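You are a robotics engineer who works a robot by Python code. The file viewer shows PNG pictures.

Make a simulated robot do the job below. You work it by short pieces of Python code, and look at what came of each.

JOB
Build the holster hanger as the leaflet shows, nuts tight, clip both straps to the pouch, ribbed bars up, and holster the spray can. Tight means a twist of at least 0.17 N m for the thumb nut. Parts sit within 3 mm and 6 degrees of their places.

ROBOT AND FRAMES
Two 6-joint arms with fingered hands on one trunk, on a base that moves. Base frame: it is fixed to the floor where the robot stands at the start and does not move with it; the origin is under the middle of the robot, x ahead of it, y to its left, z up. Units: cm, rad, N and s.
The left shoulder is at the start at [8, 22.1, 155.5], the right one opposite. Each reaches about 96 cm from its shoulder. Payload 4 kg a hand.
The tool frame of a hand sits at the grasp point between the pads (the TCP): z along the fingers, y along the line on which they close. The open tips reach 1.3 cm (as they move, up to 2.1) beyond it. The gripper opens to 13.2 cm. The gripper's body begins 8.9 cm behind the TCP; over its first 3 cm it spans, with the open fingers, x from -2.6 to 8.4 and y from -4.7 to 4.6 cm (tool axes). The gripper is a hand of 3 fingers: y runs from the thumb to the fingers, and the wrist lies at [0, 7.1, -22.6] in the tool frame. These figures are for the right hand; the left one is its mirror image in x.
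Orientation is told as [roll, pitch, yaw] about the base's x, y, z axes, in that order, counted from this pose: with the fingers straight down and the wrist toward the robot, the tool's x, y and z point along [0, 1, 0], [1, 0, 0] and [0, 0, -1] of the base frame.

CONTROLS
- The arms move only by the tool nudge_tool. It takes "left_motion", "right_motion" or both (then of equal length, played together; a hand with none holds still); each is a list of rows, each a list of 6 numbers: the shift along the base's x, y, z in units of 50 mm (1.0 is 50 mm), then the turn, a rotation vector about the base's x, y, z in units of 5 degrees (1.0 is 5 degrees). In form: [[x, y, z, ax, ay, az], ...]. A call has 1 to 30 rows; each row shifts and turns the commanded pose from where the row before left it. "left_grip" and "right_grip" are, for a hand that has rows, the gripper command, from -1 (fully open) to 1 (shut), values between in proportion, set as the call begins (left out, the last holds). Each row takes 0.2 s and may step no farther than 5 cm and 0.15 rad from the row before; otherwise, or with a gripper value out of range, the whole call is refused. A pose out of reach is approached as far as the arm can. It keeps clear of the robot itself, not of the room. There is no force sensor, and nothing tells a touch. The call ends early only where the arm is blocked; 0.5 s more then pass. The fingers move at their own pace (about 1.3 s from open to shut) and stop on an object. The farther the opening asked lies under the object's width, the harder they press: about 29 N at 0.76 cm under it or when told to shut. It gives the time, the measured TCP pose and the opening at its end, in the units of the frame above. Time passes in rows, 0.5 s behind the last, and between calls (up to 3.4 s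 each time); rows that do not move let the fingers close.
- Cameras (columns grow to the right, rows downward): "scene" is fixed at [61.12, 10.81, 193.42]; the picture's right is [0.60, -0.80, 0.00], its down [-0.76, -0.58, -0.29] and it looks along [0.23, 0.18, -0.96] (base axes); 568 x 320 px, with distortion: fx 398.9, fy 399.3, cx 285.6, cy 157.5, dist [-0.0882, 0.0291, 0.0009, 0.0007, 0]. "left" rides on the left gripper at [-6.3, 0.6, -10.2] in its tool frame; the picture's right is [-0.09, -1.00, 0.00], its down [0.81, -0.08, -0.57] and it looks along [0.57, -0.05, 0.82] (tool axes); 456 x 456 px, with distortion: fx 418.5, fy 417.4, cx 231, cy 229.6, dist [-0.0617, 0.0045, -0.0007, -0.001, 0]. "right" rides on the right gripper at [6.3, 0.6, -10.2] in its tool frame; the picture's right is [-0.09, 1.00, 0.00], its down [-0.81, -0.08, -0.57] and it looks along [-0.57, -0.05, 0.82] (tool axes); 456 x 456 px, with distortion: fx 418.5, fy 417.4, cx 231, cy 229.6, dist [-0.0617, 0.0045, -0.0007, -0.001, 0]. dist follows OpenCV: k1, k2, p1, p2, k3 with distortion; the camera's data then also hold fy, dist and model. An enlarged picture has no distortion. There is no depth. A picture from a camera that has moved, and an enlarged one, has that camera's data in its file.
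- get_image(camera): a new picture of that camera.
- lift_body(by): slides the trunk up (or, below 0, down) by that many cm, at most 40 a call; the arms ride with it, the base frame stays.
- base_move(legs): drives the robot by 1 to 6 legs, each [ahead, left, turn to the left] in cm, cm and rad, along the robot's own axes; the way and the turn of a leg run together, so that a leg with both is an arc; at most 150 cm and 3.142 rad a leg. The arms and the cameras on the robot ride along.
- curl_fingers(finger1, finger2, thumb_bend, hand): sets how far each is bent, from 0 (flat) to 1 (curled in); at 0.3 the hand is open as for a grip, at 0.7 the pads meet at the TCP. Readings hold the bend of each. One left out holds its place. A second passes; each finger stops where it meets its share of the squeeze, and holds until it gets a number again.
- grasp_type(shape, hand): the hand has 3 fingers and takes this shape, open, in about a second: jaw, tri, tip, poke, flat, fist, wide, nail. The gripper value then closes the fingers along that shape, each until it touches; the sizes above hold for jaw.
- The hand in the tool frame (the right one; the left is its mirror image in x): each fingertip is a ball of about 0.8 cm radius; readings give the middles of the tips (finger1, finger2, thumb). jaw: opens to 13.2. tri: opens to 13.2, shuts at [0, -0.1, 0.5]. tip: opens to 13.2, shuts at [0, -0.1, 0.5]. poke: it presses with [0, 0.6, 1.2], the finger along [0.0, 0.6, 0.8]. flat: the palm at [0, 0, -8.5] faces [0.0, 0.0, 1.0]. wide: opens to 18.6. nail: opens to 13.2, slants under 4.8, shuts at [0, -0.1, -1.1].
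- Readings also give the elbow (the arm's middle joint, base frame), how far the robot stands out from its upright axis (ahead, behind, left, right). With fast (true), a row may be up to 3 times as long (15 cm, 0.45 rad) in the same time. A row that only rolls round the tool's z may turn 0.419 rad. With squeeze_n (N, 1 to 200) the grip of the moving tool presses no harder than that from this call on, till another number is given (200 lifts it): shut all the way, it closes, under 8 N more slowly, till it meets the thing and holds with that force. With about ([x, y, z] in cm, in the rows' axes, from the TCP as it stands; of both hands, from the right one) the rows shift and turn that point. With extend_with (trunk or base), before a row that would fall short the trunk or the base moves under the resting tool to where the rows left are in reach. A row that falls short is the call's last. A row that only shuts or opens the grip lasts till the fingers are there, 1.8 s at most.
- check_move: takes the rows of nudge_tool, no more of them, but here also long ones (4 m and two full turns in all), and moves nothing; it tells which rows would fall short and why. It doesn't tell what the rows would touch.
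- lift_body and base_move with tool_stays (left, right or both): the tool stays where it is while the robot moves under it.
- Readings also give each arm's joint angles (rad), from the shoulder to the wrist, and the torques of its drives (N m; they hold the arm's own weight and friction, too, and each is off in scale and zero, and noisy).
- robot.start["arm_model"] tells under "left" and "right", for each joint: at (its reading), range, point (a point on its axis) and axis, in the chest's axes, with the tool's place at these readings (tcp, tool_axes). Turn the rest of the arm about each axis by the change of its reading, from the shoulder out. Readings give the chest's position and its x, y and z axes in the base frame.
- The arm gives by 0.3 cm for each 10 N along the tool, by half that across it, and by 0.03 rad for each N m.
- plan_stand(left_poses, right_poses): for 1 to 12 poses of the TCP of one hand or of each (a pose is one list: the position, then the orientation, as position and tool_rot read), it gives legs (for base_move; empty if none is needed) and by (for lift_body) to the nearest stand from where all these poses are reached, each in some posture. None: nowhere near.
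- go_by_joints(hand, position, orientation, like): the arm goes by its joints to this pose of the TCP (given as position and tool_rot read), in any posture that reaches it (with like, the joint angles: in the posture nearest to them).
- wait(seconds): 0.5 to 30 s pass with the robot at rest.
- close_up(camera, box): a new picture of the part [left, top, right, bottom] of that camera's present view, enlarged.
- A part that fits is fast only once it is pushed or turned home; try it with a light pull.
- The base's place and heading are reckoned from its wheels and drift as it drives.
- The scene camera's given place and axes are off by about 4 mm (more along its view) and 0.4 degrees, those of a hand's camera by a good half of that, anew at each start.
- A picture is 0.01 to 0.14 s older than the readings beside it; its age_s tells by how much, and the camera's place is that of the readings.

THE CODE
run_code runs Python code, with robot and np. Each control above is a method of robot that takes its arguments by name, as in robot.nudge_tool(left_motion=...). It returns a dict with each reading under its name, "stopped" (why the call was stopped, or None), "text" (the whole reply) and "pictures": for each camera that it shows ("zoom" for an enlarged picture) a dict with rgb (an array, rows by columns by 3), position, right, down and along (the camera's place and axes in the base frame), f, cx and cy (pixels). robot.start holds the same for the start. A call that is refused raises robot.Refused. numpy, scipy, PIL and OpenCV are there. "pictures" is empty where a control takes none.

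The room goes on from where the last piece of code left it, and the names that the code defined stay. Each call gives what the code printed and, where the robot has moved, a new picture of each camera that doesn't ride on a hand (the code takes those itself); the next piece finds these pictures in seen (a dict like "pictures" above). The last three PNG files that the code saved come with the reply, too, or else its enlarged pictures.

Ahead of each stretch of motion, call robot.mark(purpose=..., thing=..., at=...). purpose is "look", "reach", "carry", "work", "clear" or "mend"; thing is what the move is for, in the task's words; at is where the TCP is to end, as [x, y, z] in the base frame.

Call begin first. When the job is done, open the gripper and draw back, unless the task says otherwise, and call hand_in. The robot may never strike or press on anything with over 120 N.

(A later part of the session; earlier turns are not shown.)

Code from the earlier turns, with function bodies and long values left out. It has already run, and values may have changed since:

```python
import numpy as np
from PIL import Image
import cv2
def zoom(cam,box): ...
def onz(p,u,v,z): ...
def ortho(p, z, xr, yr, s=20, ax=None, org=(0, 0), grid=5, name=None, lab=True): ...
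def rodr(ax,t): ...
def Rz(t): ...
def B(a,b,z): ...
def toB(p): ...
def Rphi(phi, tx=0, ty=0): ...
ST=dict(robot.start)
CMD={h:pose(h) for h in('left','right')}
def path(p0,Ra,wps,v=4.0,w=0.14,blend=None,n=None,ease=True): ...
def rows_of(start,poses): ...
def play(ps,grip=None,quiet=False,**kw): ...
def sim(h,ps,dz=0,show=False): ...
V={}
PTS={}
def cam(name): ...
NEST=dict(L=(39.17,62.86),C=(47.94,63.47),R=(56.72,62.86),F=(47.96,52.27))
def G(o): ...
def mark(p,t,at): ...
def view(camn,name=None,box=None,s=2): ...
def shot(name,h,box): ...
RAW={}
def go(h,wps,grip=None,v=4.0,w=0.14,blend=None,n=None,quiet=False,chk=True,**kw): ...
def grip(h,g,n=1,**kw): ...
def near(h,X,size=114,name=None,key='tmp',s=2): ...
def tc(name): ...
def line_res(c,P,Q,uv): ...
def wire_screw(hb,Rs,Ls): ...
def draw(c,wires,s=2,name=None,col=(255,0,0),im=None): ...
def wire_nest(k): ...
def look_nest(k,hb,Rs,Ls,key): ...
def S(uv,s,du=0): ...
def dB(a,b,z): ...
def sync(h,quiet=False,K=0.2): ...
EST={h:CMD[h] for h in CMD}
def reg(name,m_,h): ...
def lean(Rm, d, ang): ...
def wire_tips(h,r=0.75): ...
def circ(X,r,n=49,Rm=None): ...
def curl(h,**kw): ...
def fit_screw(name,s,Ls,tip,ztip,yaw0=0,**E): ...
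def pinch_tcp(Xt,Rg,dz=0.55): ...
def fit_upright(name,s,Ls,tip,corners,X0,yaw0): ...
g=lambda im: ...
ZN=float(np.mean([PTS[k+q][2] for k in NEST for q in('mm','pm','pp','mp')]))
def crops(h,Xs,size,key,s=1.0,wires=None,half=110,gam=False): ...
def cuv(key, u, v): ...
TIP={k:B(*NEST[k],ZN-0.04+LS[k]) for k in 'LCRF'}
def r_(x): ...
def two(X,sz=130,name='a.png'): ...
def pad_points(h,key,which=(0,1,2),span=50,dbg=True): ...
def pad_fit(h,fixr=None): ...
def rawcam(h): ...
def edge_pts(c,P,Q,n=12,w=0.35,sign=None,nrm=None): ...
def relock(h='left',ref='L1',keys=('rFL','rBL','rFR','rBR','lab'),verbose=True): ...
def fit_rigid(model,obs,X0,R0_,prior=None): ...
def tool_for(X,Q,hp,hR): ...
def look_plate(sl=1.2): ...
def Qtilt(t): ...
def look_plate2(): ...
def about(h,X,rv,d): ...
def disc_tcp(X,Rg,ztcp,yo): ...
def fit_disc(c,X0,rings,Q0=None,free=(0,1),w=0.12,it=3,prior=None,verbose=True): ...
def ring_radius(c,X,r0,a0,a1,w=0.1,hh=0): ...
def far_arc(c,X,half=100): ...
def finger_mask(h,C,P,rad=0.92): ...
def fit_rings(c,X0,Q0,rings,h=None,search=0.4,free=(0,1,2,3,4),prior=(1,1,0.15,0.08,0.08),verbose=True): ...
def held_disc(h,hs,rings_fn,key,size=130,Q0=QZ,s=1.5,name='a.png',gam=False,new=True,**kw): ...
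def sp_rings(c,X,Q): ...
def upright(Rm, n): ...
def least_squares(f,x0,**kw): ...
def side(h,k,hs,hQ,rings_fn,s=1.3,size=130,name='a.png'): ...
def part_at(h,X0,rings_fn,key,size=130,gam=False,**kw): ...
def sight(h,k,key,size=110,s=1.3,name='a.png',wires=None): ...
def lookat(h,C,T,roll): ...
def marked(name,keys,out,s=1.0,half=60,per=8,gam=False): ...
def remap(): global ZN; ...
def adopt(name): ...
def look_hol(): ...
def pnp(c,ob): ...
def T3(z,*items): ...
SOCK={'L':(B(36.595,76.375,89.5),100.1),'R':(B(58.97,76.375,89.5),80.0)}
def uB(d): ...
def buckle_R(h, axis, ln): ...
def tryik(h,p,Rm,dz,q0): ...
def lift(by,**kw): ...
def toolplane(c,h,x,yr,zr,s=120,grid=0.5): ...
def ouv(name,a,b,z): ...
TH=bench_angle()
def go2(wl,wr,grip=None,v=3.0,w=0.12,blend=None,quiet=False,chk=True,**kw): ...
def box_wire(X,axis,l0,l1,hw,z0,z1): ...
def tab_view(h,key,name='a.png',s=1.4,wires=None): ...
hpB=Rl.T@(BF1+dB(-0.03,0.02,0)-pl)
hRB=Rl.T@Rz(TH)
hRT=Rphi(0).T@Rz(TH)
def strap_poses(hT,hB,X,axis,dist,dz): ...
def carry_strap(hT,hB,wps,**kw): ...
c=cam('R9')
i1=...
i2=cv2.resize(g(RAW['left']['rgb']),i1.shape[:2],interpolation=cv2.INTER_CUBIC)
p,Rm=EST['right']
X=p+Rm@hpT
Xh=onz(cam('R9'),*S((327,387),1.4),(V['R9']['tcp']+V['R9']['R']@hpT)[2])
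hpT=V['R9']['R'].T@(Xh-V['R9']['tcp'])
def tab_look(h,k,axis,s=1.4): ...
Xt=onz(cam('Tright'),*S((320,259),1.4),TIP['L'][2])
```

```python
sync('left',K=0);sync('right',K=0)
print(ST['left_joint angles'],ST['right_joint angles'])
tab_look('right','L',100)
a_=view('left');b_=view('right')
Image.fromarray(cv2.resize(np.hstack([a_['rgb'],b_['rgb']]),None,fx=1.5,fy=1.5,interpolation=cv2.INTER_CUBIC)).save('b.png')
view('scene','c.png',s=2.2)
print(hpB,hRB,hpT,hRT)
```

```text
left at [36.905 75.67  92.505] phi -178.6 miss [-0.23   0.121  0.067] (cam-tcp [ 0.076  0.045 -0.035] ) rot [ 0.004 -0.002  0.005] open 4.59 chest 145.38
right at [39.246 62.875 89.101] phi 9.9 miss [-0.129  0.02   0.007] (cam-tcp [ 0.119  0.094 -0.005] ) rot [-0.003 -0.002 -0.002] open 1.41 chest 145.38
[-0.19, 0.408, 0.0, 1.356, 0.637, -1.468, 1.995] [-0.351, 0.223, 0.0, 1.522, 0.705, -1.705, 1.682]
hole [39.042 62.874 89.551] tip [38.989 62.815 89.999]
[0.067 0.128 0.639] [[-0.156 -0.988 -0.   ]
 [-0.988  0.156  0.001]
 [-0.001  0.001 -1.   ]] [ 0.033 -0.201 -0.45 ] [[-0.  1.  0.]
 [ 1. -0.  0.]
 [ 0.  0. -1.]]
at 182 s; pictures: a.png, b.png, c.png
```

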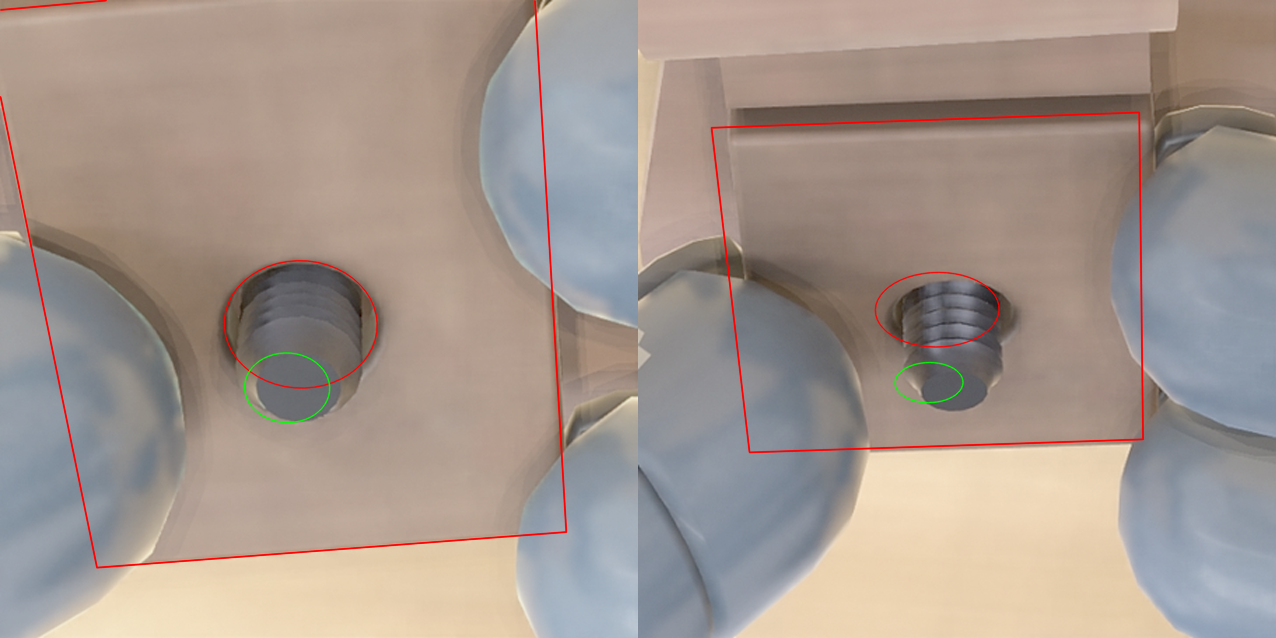

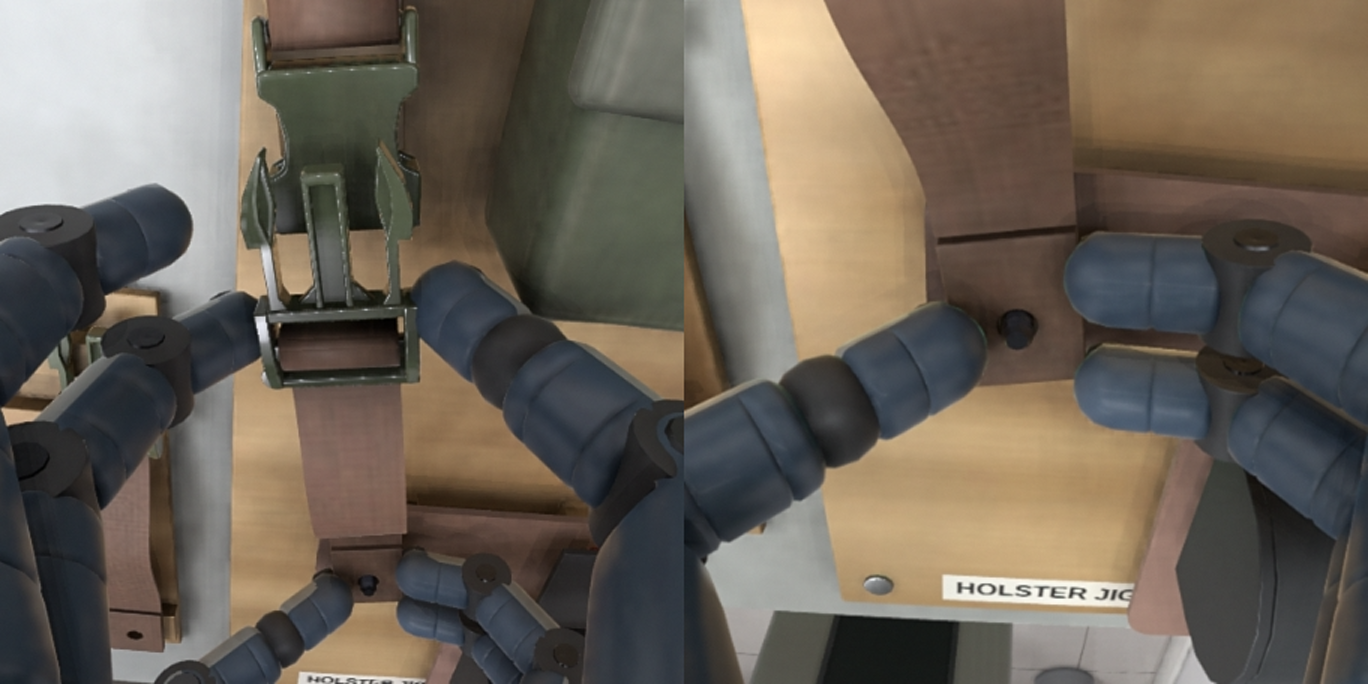

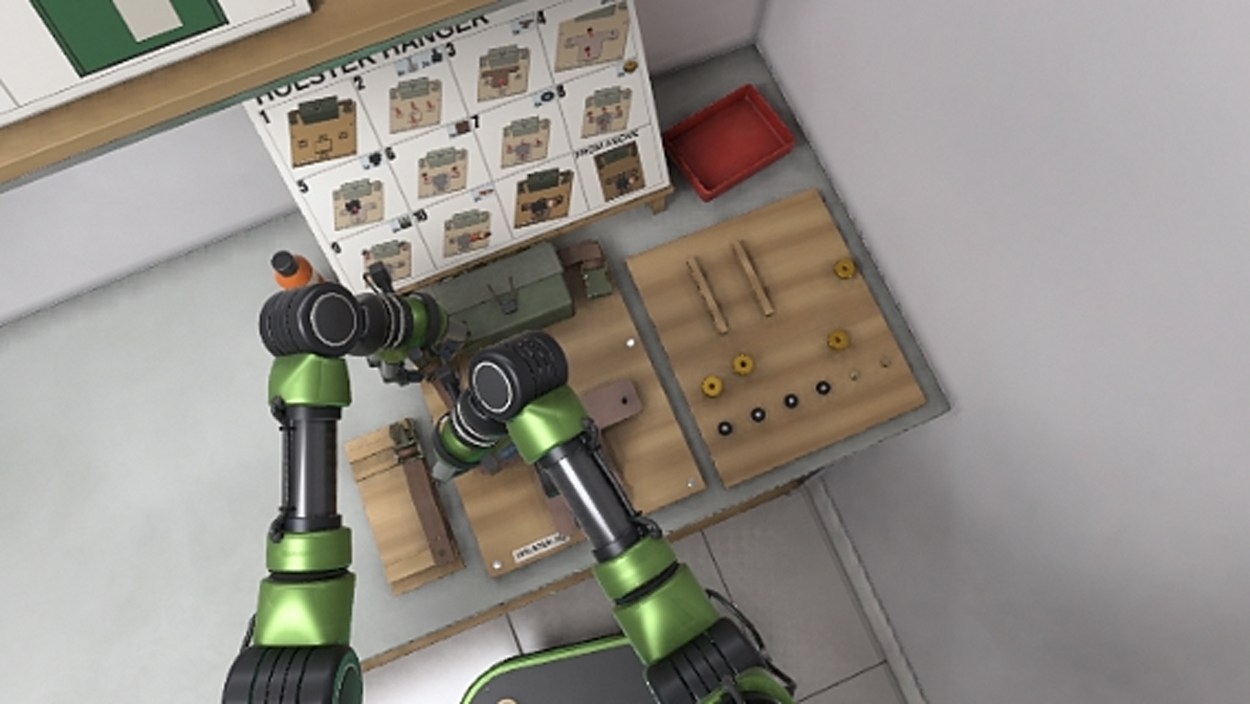

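```python
pr,Rr=CMD['right']; pl,Rl=CMD['left']
tr=pr+dB(-0.02,-0.03,-0.64); tl=pl-0.5*uB(100)
mark('carry','strap',tr)
go2([(tl,Rl)],[(tr,Rr)],v=0.4)
tab_look('right','L',100)
```

```text
left at [36.973 75.118 92.506] phi -179.0 miss [-0.091 -0.3    0.005] (cam-tcp [ 0.149  0.02  -0.12 ] ) rot [-0.001 -0.001 -0.001] open 4.69 chest 145.36
right at [39.186 62.847 88.476] phi 9.9 miss [-0.198  0.013  0.077] (cam-tcp [0.018 0.132 0.036] ) rot [-0.002 -0.001 -0.002] open 1.41 chest 145.36
hole [38.982 62.846 88.926] tip [38.989 62.815 89.999]
at 184 s; pictures: scene, a.png
```

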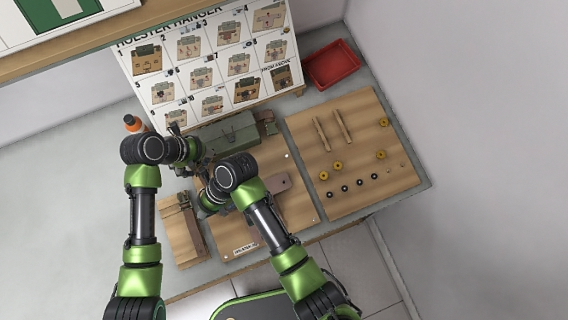

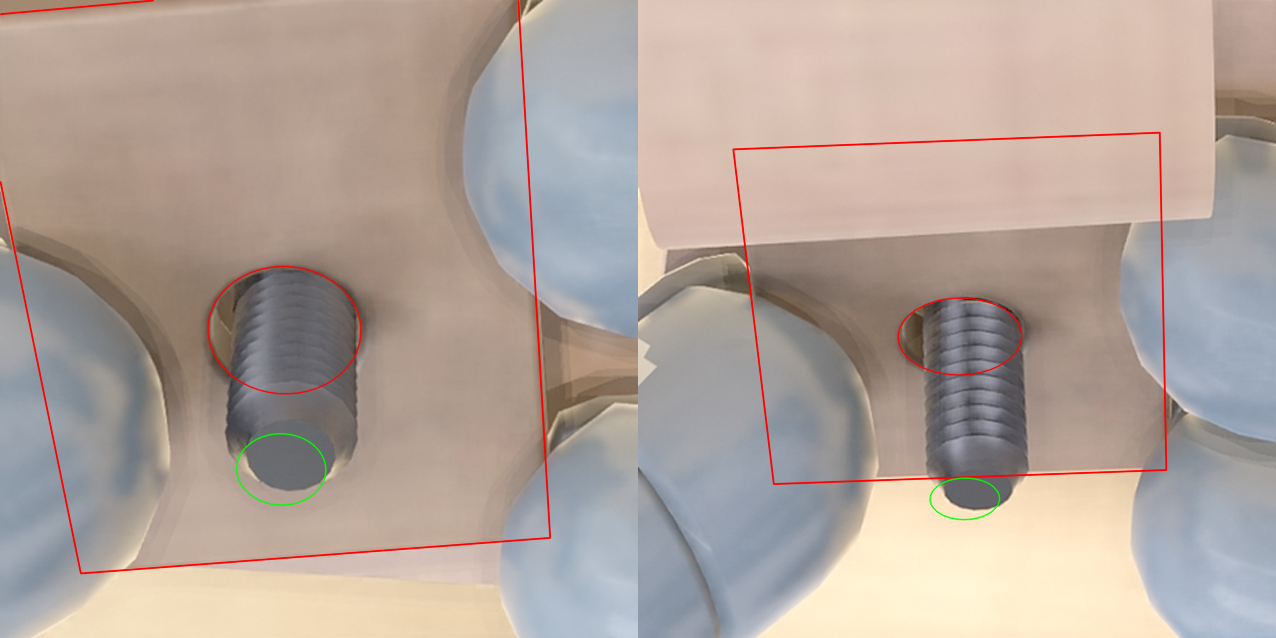

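```python
pr,Rr=CMD['right']
tw=B(52,60,101)
mark('clear','strap',tw)
grip('right',G(2.4),2)
go('right',[(pr+dB(0,-0.1,2.2),Rr,1.2),(pr+dB(1.5,-1.5,8),Rr,3),(tw,Rphi(12))],v=4)
sync('left',K=0)
a_=view('left');b_=view('right')
Image.fromarray(cv2.resize(np.hstack([a_['rgb'],b_['rgb']]),None,fx=1.5,fy=1.5,interpolation=cv2.INTER_CUBIC)).save('b.png')
relock('left',verbose=True) if False else None
p,Rm=EST['left']; Xb=p+Rm@hpB; print(toB(Xb), toB(Rm@hRB@[0,1,0]))
near('left',Xb+1.5*uB(100),230,key='BK1'); c=cam('BK1'); c['rgb']=g(c['rgb'])
print(SOCK)
```

```text
open 2.36 bend [0.68, 0.68, 0.48] tips [[1.2, 1.99, -1.0], [-1.19, 2.03, -0.98], [0.04, -2.11, -1.24]]
sim right rows 9 worst 4.88 margin 0.00 jump 0.08 q [-0.061  0.234  0.     1.862  0.83  -2.007  1.704]
Traceback (most recent call last):
  File "code121", line 5, in <module>
    go('right',[(pr+dB(0,-0.1,2.2),Rr,1.2),(pr+dB(1.5,-1.5,8),Rr,3),(tw,Rphi(12))],v=4)
    ~~^^^^^^^^^^^^^^^^^^^^^^^^^^^^^^^^^^^^^^^^^^^^^^^^^^^^^^^^^^^^^^^^^^^^^^^^^^^^^^^^^
  File "code28", line 22, in go
    if chk and len(ps)>3 and not sim(h,ps): raise RuntimeError('model says out of reach')
                                            ^^^^^^^^^^^^^^^^^^^^^^^^^^^^^^^^^^^^^^^^^^^^^
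RuntimeError: model says out of reach
at 185 s; pictures: scene
```

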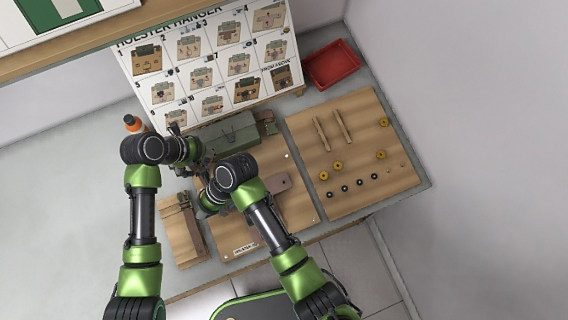

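```python
pr,Rr=CMD['right']
tw=B(49,59,100); Rw=lean(Rphi(10),280,14)
wps=[(pr+dB(0,-0.1,2.2),Rr,1.2),(pr+dB(1.0,-1.5,7.5),lean(Rr,280,6),3),(tw,Rw)]
ps=path(*CMD['right'],wps); ok=sim('right',ps)
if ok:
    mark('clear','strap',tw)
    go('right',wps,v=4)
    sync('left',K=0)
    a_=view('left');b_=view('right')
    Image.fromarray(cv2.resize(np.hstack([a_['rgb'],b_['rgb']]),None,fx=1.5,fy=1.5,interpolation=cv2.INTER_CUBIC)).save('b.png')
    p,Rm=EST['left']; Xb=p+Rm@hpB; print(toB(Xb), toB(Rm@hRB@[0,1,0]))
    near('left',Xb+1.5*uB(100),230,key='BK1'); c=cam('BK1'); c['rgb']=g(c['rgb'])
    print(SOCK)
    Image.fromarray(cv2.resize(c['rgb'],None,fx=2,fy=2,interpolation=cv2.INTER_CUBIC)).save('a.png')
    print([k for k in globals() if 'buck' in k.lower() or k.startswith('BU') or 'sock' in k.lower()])
```

```text
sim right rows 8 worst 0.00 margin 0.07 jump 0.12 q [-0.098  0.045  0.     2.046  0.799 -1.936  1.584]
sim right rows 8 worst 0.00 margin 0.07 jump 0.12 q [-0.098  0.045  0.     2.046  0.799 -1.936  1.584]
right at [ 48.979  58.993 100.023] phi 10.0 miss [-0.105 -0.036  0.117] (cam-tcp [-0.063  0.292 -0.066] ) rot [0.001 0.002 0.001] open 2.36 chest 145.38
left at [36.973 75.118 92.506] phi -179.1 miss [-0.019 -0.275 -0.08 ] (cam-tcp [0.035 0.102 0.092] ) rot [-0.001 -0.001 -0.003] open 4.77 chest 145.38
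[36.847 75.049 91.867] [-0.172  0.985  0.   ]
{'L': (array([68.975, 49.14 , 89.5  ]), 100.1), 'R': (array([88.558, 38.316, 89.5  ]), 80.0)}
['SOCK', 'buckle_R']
at 187 s; pictures: scene, b.png, a.png
```

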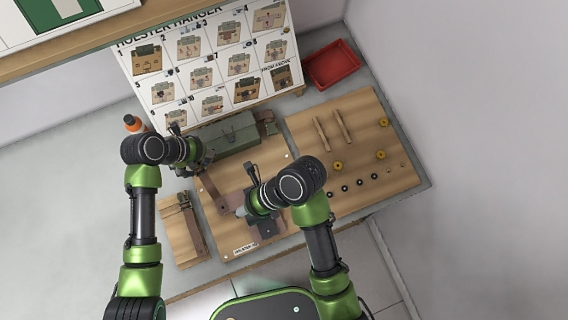

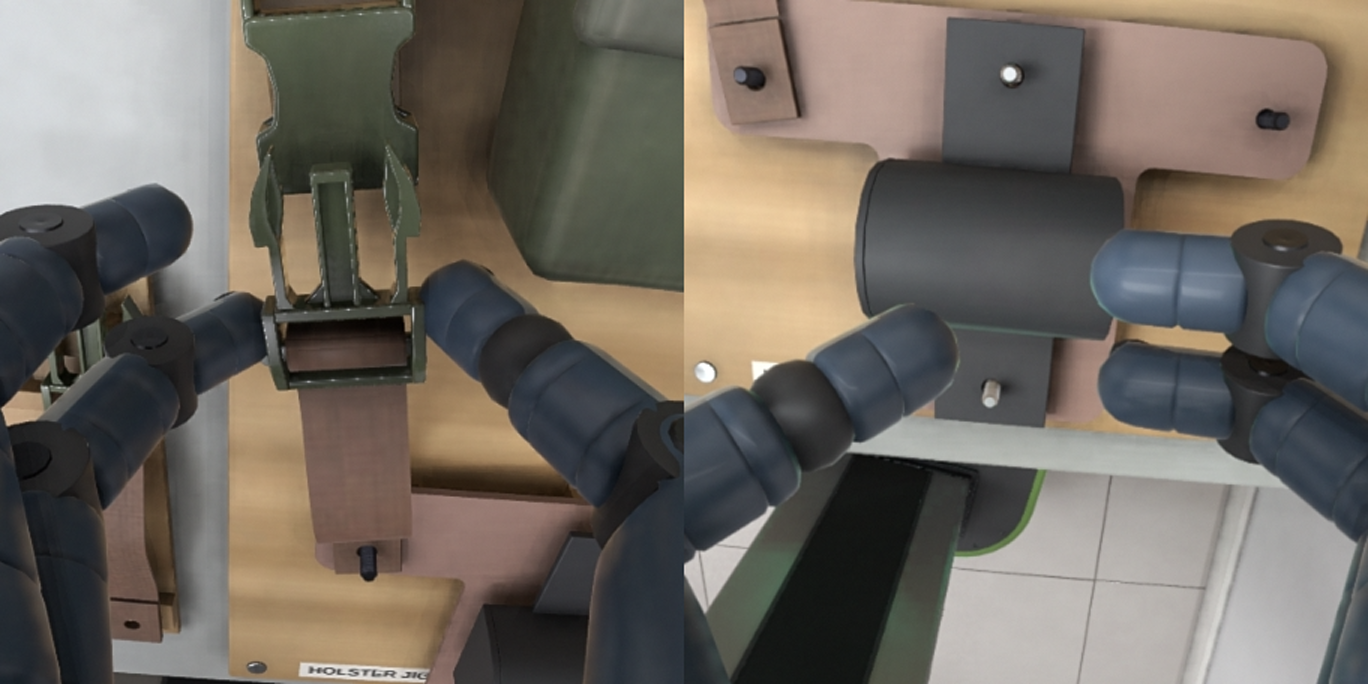

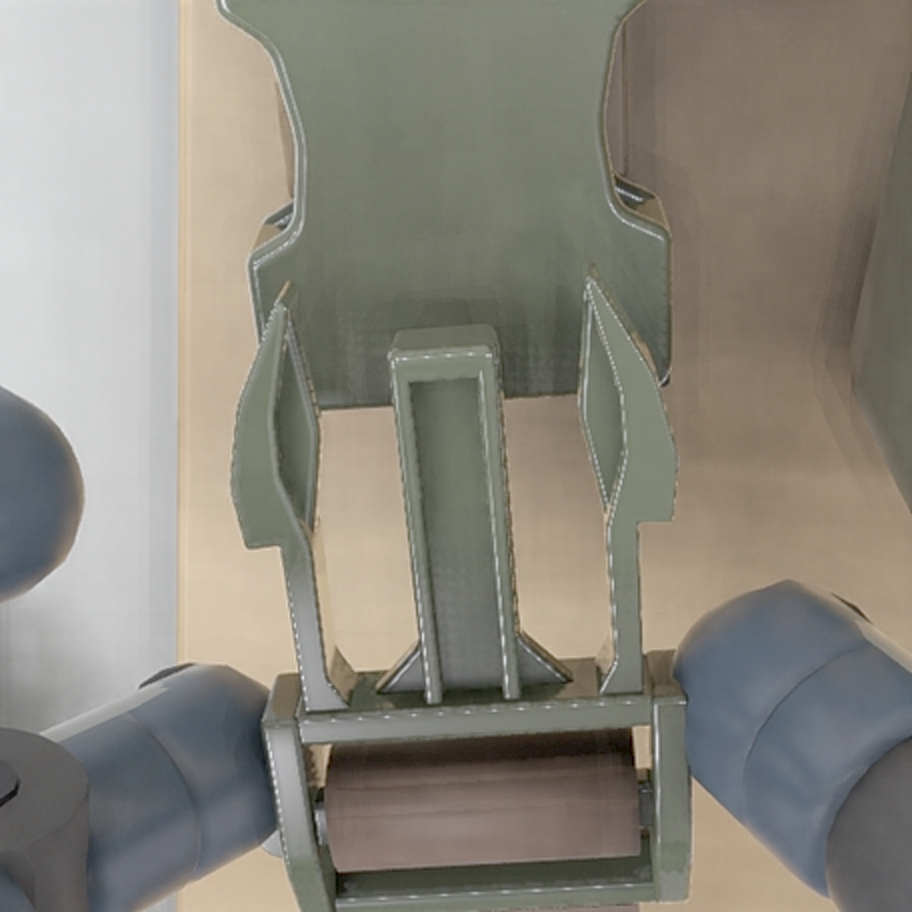

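```python
print({k:toB(v).round(2).tolist() for k,v in PTS.items()})
print(list(V.keys()))
print(ST['left_fingertips'],ST['left_bend'])
```

```text
{'TC': [74.92, 77.23, 88.23], 'TF': [74.92, 66.03, 88.23], 'TL': [66.12, 76.64, 88.23], 'TR': [83.73, 76.63, 88.23], 'hoL': [43.64, 70.78, 87.39], 'hoR': [54.86, 70.81, 87.4], 'k1': [87.62, 54.91, 89.02], 'k2': [85.91, 50.02, 89.02], 'lb1': [37.31, 49.94, 87.12], 'lb2': [37.29, 51.31, 87.12], 'lb3': [44.28, 51.34, 87.11], 'lb4': [44.3, 49.95, 87.13], 'n1': [67.13, 60.4, 88.21], 'n2': [71.9, 61.5, 88.21], 'n3': [84.37, 59.86, 88.21], 'n4': [89.55, 68.25, 88.21], 'p1': [66.58, 55.01, 88.0], 'p2': [71.09, 55.02, 88.0], 'p3': [75.57, 55.03, 88.0], 'p4': [80.08, 55.02, 88.0], 'p5': [84.57, 55.02, 88.0], 'p6': [89.07, 55.01, 88.0], 'rBL': [35.16, 69.85, 87.21], 'rBR': [60.37, 69.84, 87.22], 'rFL': [35.18, 50.63, 87.21], 'rFR': [60.38, 50.63, 87.21], 's1': [78.26, 59.48, 89.75], 's2': [89.94, 60.0, 89.74], 'sp1': [68.39, 51.48, 87.5], 'sp2': [71.73, 50.27, 87.51], 'tab1': [24.04, 54.33, 87.48], 'tab2': [29.55, 54.33, 87.48], 'Lmm': [37.28, 61.16, 88.06], 'Lpm': [40.69, 61.16, 88.08], 'Lpp': [40.69, 64.57, 88.07], 'Lmp': [37.28, 64.57, 88.07], 'Cmm': [46.08, 61.77, 88.07], 'Cpm': [49.48, 61.78, 88.08], 'Cpp': [49.49, 65.18, 88.08], 'Cmp': [46.08, 65.18, 88.08], 'Rmm': [54.89, 61.15, 88.07], 'Rpm': [58.28, 61.16, 88.09], 'Rpp': [58.29, 64.57, 88.08], 'Rmp': [54.88, 64.57, 88.08], 'Fmm': [46.11, 50.53, 88.06], 'Fpm': [49.48, 50.54, 88.08], 'Fpp': [49.5, 53.95, 88.08], 'Fmp': [46.09, 53.95, 88.08], 'tC': [47.76, 63.44, 90.71], 'tR': [56.61, 62.84, 90.01], 'tF': [47.79, 52.21, 90.7], 'tL': [38.99, 62.82, 90.0], 'bk1': [24.05, 71.08, 87.54], 'bk2': [29.54, 71.08, 87.52]}
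['L1', 'R1', 'S1', 'S2', 'REF', 'R2', 'tmp', 'H1', 'H1L', 'H2', 'H2L', 'H3', 'H3L', 'H4', 'H4L', 'H5', 'H6', 'H7', 'H8', 'H8L', 'H9', 'H10', 'H11', 'H12', 'H13', 'H13L', 'H14', 'H14L', 'H15', 'H16', 'H17', 'H18', 'H19', 'H19L', 'H20', 'H20L', 'H21', 'H22', 'H23', 'H24', 'H24L', 'H25', 'H25L', 'H26', 'H26L', 'Ls', 'tL0', 'tL1', 'tL2', 'tL3', 'tS0', 'tS1', 'tS2', 'tS3', 'rr', 'pA0', 'pA1', 'pA2', 'Rp', 'pL0', 'pL1', 'pL2', 'pR0', 'pL3', 'pS0', 'pS1', 'pS2', 'pS3', 'tmp2', 'H30', 'H31', 'H32', 'H33', 'H34', 'H35', 'L2', 'R3', 'S3', 'pB0', 'pB1', 'pB2', 'hL0', 'hL1', 'hS0', 'hS1', 'hR0', 'hR1', 'L0', 'N1', 'R5', 'L5', 'L6', 'R6', 'R7', 'R7o', 'L7', 'R8', 'R8o', 'R9', 'Tright', 'Tleft', 'BK1']
[[-1.16, 3.98, 0.65], [1.18, 2.16, 0.81], [0.01, -2.29, 0.7]] [0.51, 0.61, 0.64]
at 187 s; pictures: none, as the robot has not moved
```

```python
ims=[]
for k in ['L2','L5','L6','L7']:
    c=cam(k); c['rgb']=g(c['rgb']); print(k,toB(c['position']),c['rgb'].shape,c['f'])
    ims.append(ortho(c,87.88,(21.8,26.3),(65.3,72),s=80,ax=TH,grid=1))
Image.fromarray(np.hstack(ims)).save('a.png')
```

```text
L2 [ 48.652  77.21  103.806] (997, 1149, 3) 1013.9
L5 [ 25.148  76.351 101.53 ] (1025, 933, 3) 1219.2
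L6 [25.307 75.01  99.61 ] (456, 456, 3) 818.7
L7 [24.57  74.95  98.367] (456, 456, 3) 623.7
at 187 s; pictures: a.png
```

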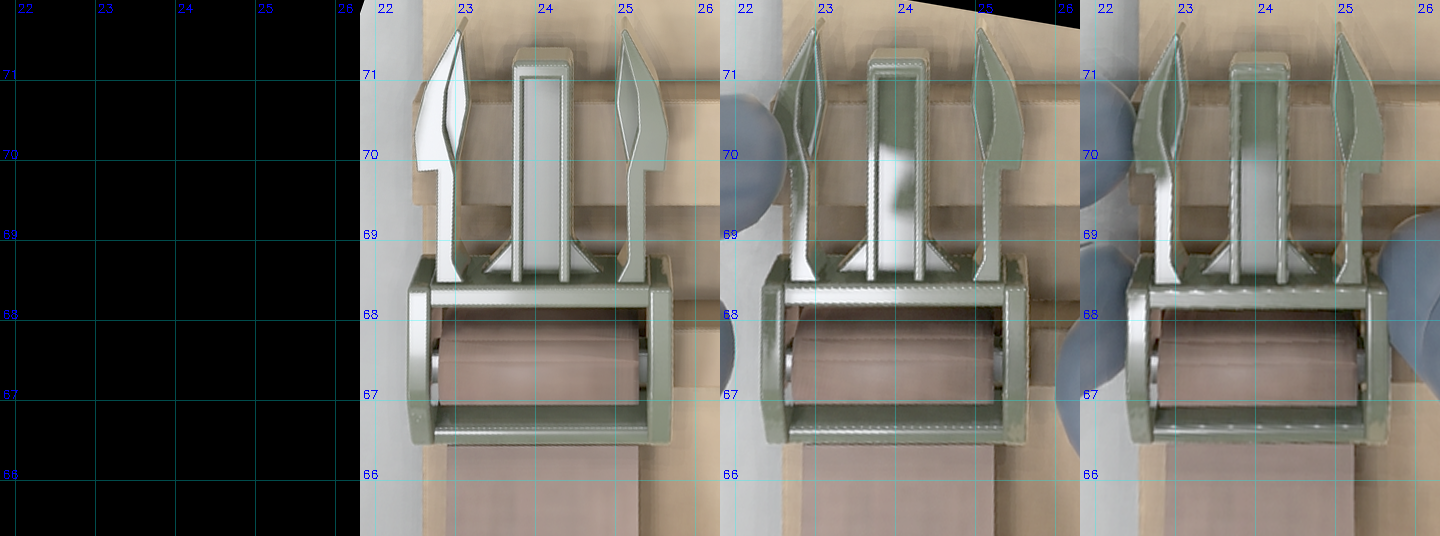

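```python
c=cam('L5'); c['rgb']=g(c['rgb']); i1=ortho(c,87.75,(22,26.1),(66,72),s=160,ax=TH,grid=0)
p,Rm=EST['left']; Xb=p+Rm@hpB
near('left',Xb+0.5*uB(100),200,key='BK1'); c=cam('BK1'); c['rgb']=g(c['rgb'])
i2=cv2.resize(c['rgb'],(960,960),interpolation=cv2.INTER_CUBIC)
Image.fromarray(np.hstack([i1,i2])).save('a.png'); print(i1.shape)
```

```text
(960, 656, 3)
at 187 s; pictures: a.png
```

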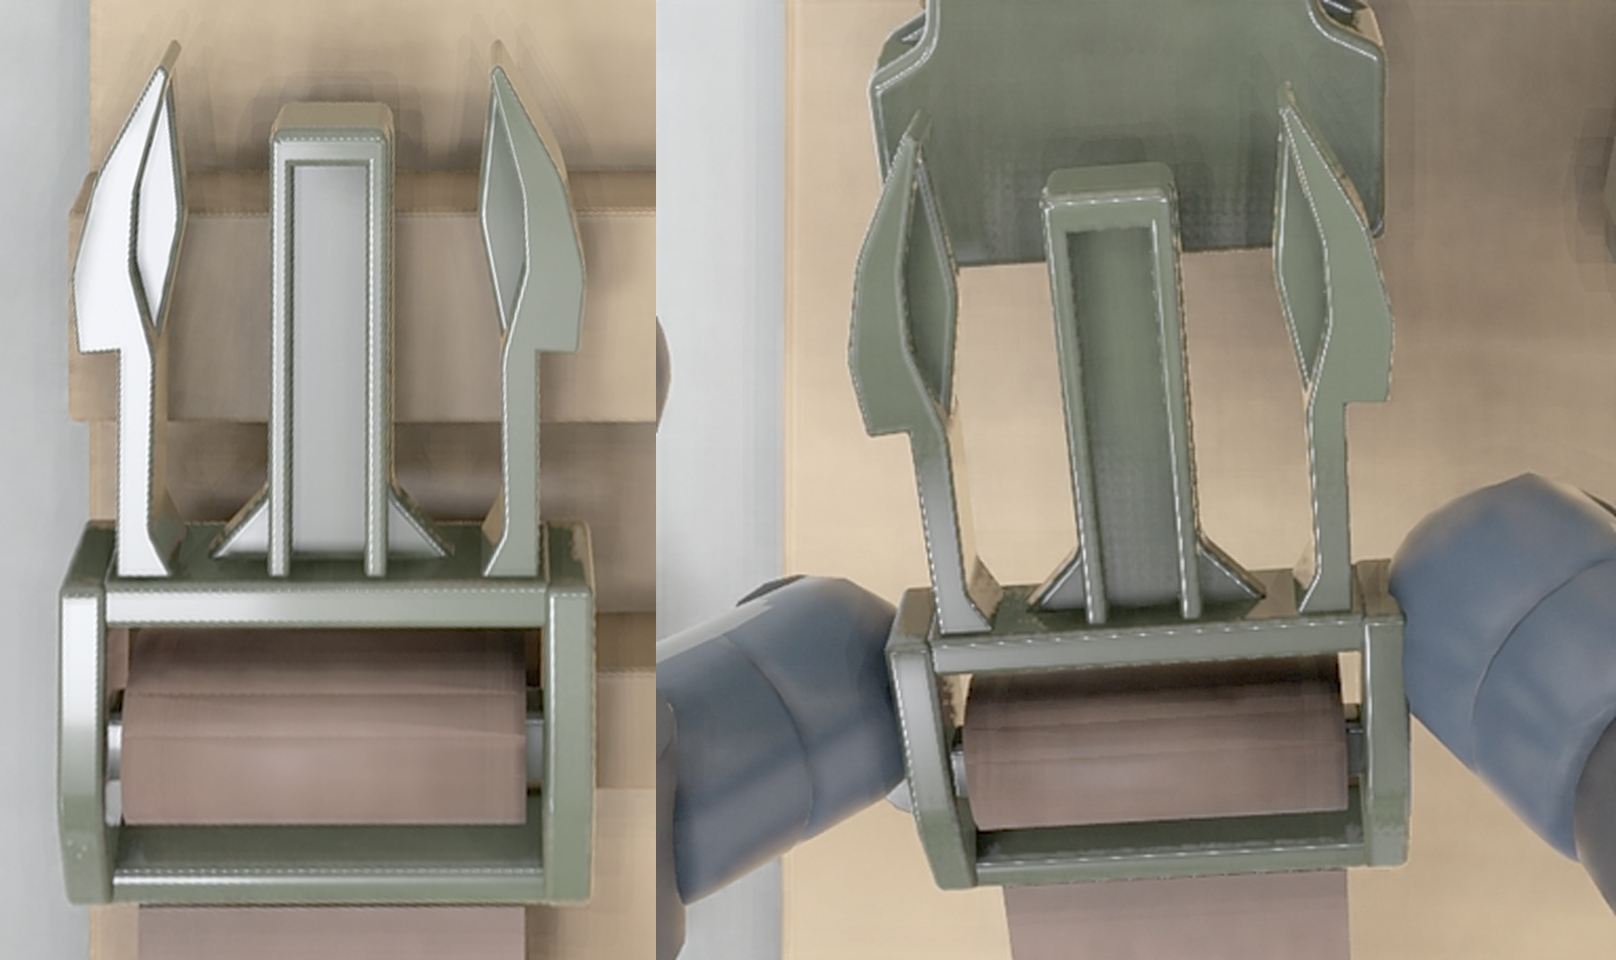

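```python
cL5=cam('L5')
def oL5(u,v,z):
    X=B(22+(u+.5)/160,72-(v+.5)/160,87.75); C=cL5['position']; return toB(C+(X-C)*(z-C[2])/(X[2]-C[2]))
raw={'ptL':(162,68,87.73),'ptR':(497,68,87.73),'shL':(80,351,87.73),'shR':(578,351,87.73),'rtL':(118,577,87.73),'rtR':(539,576,87.73),'reL':(291,164,87.73),'reR':(366,164,87.73),'wiL':(107,628,87.84),'wiR':(545,628,87.84),'baL':(67,903,87.6),'baR':(590,903,87.6)}
Pm={k:oL5(*v) for k,v in raw.items()}; O=(Pm['rtL']+Pm['rtR'])/2; O[2]=87.43; print(O)
BM={k:v-O for k,v in Pm.items()}; print({k:v.round(2).tolist() for k,v in BM.items()})
s=960/456
px={'ptL':(910,141),'ptR':(1286,110),'shL':(868,435),'shR':(1386,401),'rtL':(941,633),'rtR':(1349,610),'reL':(1066,232),'reR':(1150,227),'wiL':(940,673),'wiR':(1361,651),'baL':(940,890),'baR':(1407,863)}
c=cam('BK1'); p,Rm=EST['left']
Xb,Qb=fit_rigid(BM,[(c,k,S(v,s,656)) for k,v in px.items()],p+Rm@hpB,Rm@hRB)
print('in tool',Rm.T@(Xb-p),hpB)
def sock_wire(k):
    X,ax=SOCK[k]; return box_wire(X,ax,0,3.3,1.6,-0.5,0.5)
def buck_wire(X,Q): return [np.array([X+Q@BM[k] for k in ['baL','wiL','rtL','shL','ptL','ptR','shR','rtR','wiR','baR','baL']])]
near('left',SOCK['L'][0]+0.7*uB(100),260,key='BK2'); c=cam('BK2'); c['rgb']=g(c['rgb'])
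draw(c,buck_wire(Xb,Qb),s=2,im=draw(c,sock_wire('L'),s=2,col=(0,255,0)),name='a.png');
```

```text
[24.055 68.382 87.43 ]
{'ptL': [-1.04, 3.18, 0.3], 'ptR': [1.05, 3.18, 0.3], 'shL': [-1.56, 1.41, 0.3], 'shR': [1.56, 1.41, 0.3], 'rtL': [-1.32, -0.0, 0.3], 'rtR': [1.32, 0.0, 0.3], 'reL': [-0.23, 2.58, 0.3], 'reR': [0.23, 2.58, 0.3], 'wiL': [-1.37, -0.26, 0.41], 'wiR': [1.35, -0.26, 0.41], 'baL': [-1.66, -2.14, 0.17], 'baR': [1.64, -2.14, 0.17]}
pos [36.85  74.951 91.634] rot deg [-1.815 -1.361 11.159] res [ 0.2 -1.3  0.2 -0.4  1.4  0.4 -0.3  0.1  0.8  0.7  1.1 -0.5 -0.1  0.3 -1.2 -0.2 -0.5  1.9 -0.9  0.6 -0.2 -1.4 -0.6 -0. ]
in tool [0.165 0.127 0.872] [0.067 0.128 0.639]
at 187 s; pictures: a.png
```

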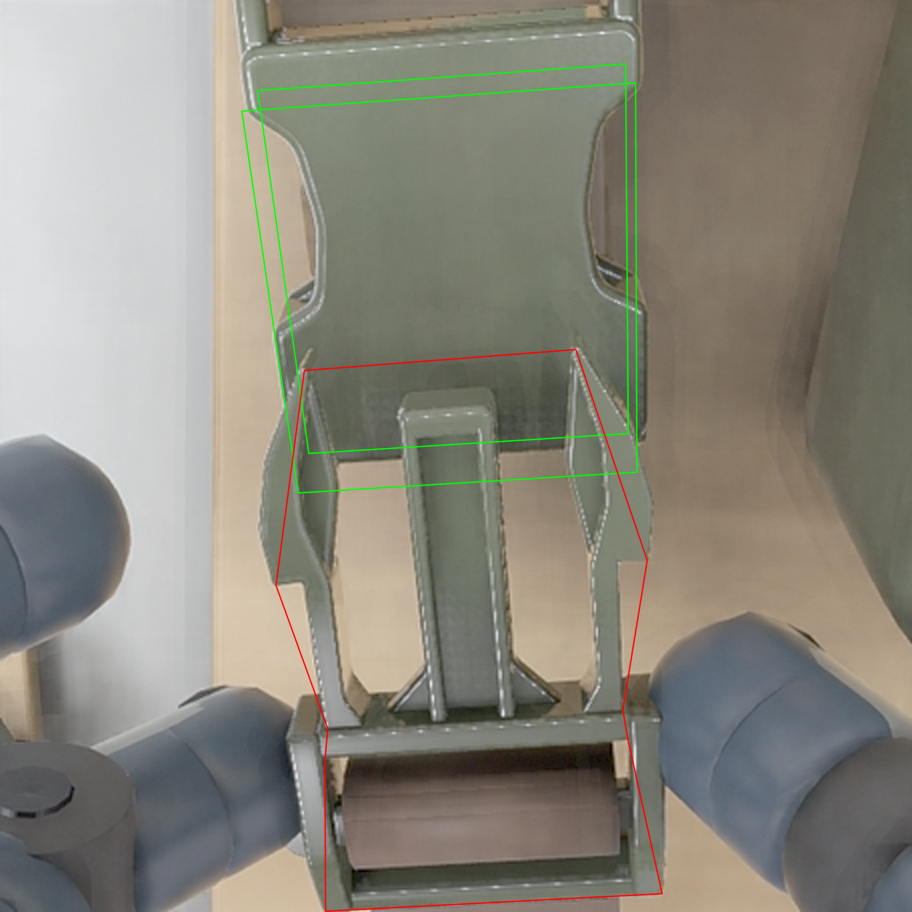

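```python
p,Rm=EST['left']; hpB=Rm.T@(Xb-p); hRB=Rm.T@Qb; hpB[2]=0.82
CMD['left']=(CMD['left'][0]+dB(-0.03,-0.26,0),CMD['left'][1]); EST['left']=(CMD['left'][0],EST['left'][1])
def buck_pose(k,depth,dz=0,dx=0,pitch=0):
    X,ax=SOCK[k]; Q=Rz(TH+np.radians(ax-90))@rodr(np.array([1.,0,0]),np.radians(pitch))
    tip=X+uB(ax)*depth+uB(ax-90)*dx+[0,0,dz]
    return tool_for(tip-Q@np.array([0,3.18,0]),Q,hpB,hRB)
w1=buck_pose('L',0.4,1.75); w2=buck_pose('L',-0.45,1.0); w3=buck_pose('L',-0.35,0.0)
print(toB(w3[0]))
mark('carry','strap',w3[0])
go('left',[w1,w2,w3],v=0.8)
def buck_look(h,k,key,fit=None):
    p,Rm=EST[h]; X=p+Rm@hpB; Q=Rm@hRB
    near(h,SOCK[k][0]-1.2*uB(SOCK[k][1]),260,key=key); c=cam(key); c['rgb']=g(c['rgb'])
    i1=draw(c,buck_wire(X,Q),s=2,im=draw(c,sock_wire(k),s=2,col=(0,255,0)))
    i2=cv2.resize(g(view(h)['rgb']),(912,912),interpolation=cv2.INTER_CUBIC)
    Image.fromarray(np.hstack([i1,i2])).save('a.png')
buck_look('left','L','BK3')
sync('right',True,K=0); near('right',TIP['L']+dB(0,1,-1),110,key='tmp'); Image.fromarray(g(V['tmp']['rgb'])).save('b.png')
```

```text
[37.374 73.033 90.321]
sim left rows 6 worst 0.01 margin 0.54 jump 0.02 q [-0.232  0.349  0.     1.375  0.604 -1.424  1.973]
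left at [37.41 73.05 90.31] phi 179.9 miss [ 0.178  0.084 -0.057] (cam-tcp [ 0.011 -0.022 -0.052] ) rot [-0.005 -0.002  0.   ] open 5.29 chest 145.36
at 189 s; pictures: scene, a.png, b.png
```

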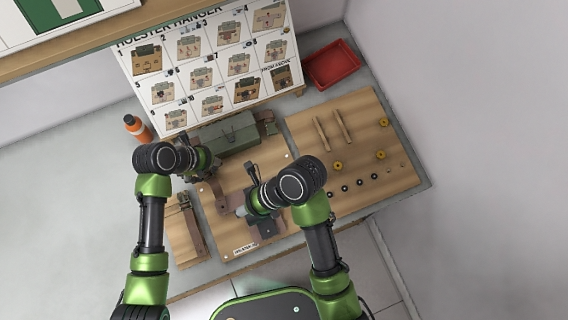

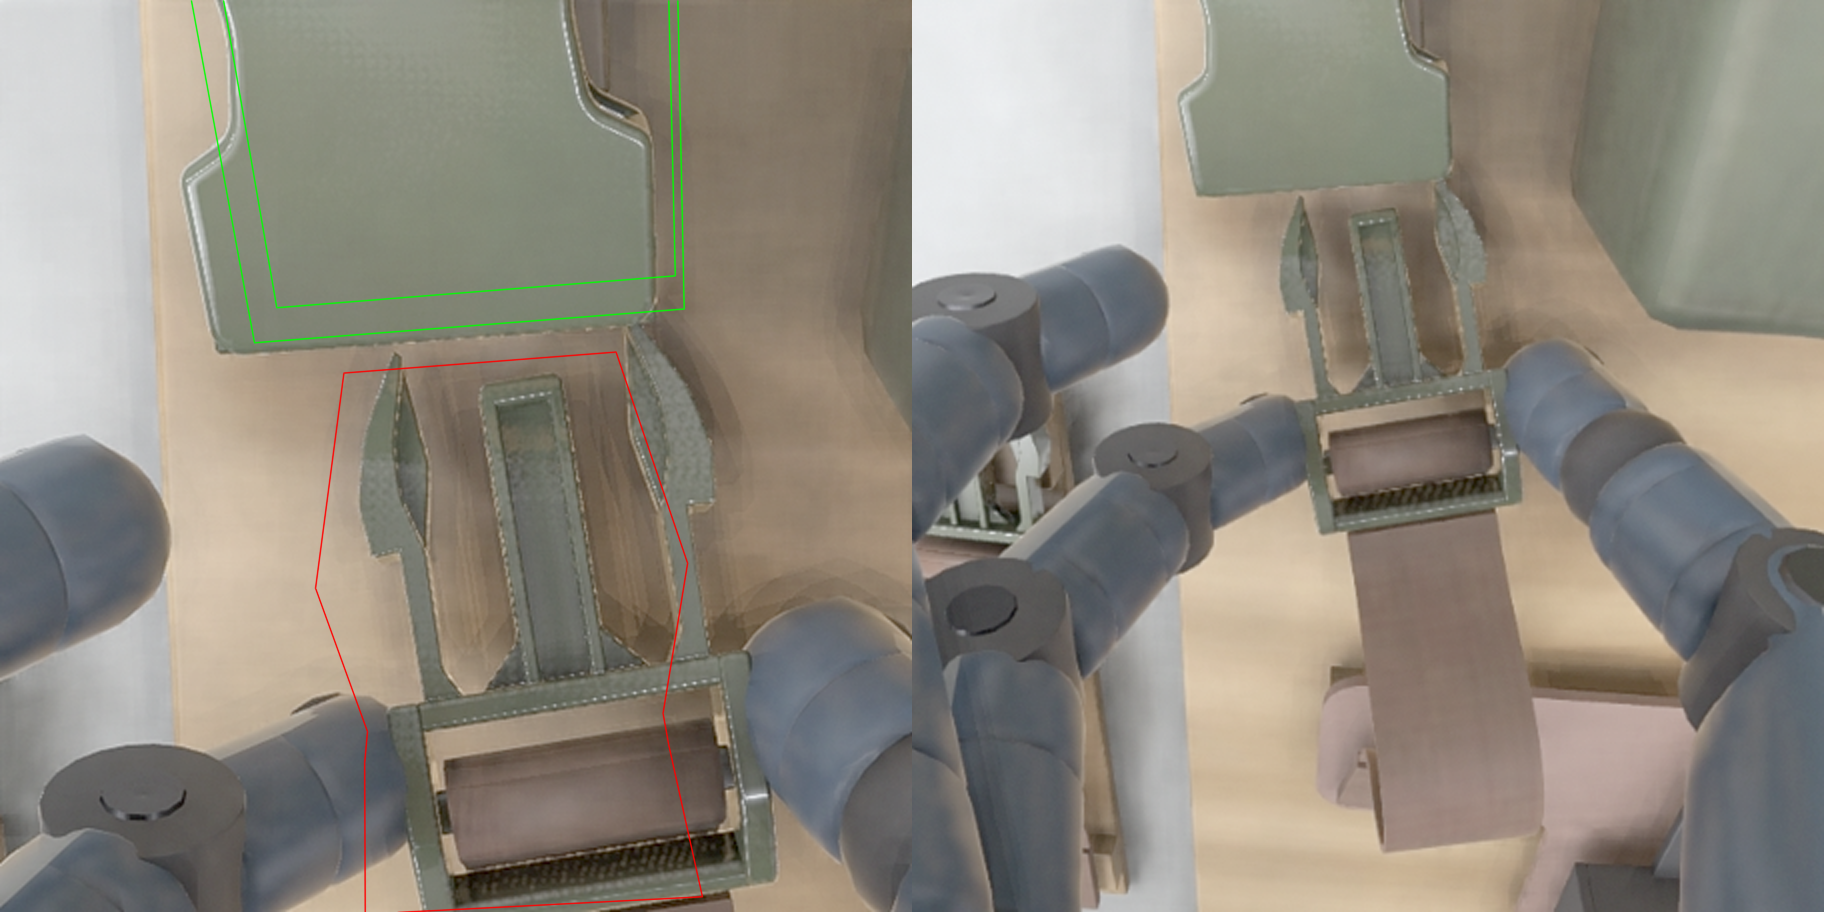

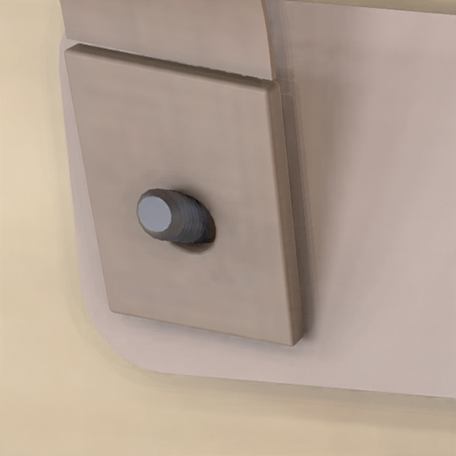

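```python
print(ST['left_fingertips'],ST['left_bend'])
p,Rm=EST['left']
near('left',p+Rm@hpB+0.4*uB(100)+dB(0.4,0,0),200,key='BK4'); c=cam('BK4'); c['rgb']=g(c['rgb'])
Image.fromarray(cv2.resize(c['rgb'],None,fx=2,fy=2,interpolation=cv2.INTER_CUBIC)).save('a.png')
view('right','b.png',s=2)
z_=zoom('scene',[170,130,270,220]); Image.fromarray(cv2.resize(z_['rgb'],None,fx=2,fy=2,interpolation=cv2.INTER_CUBIC)).save('c.png')
```

```text
[[-1.16, 3.98, 0.65], [1.18, 1.58, 0.72], [0.01, -2.8, 1.04]] [0.51, 0.65, 0.66]
at 189 s; pictures: a.png, b.png, c.png
```

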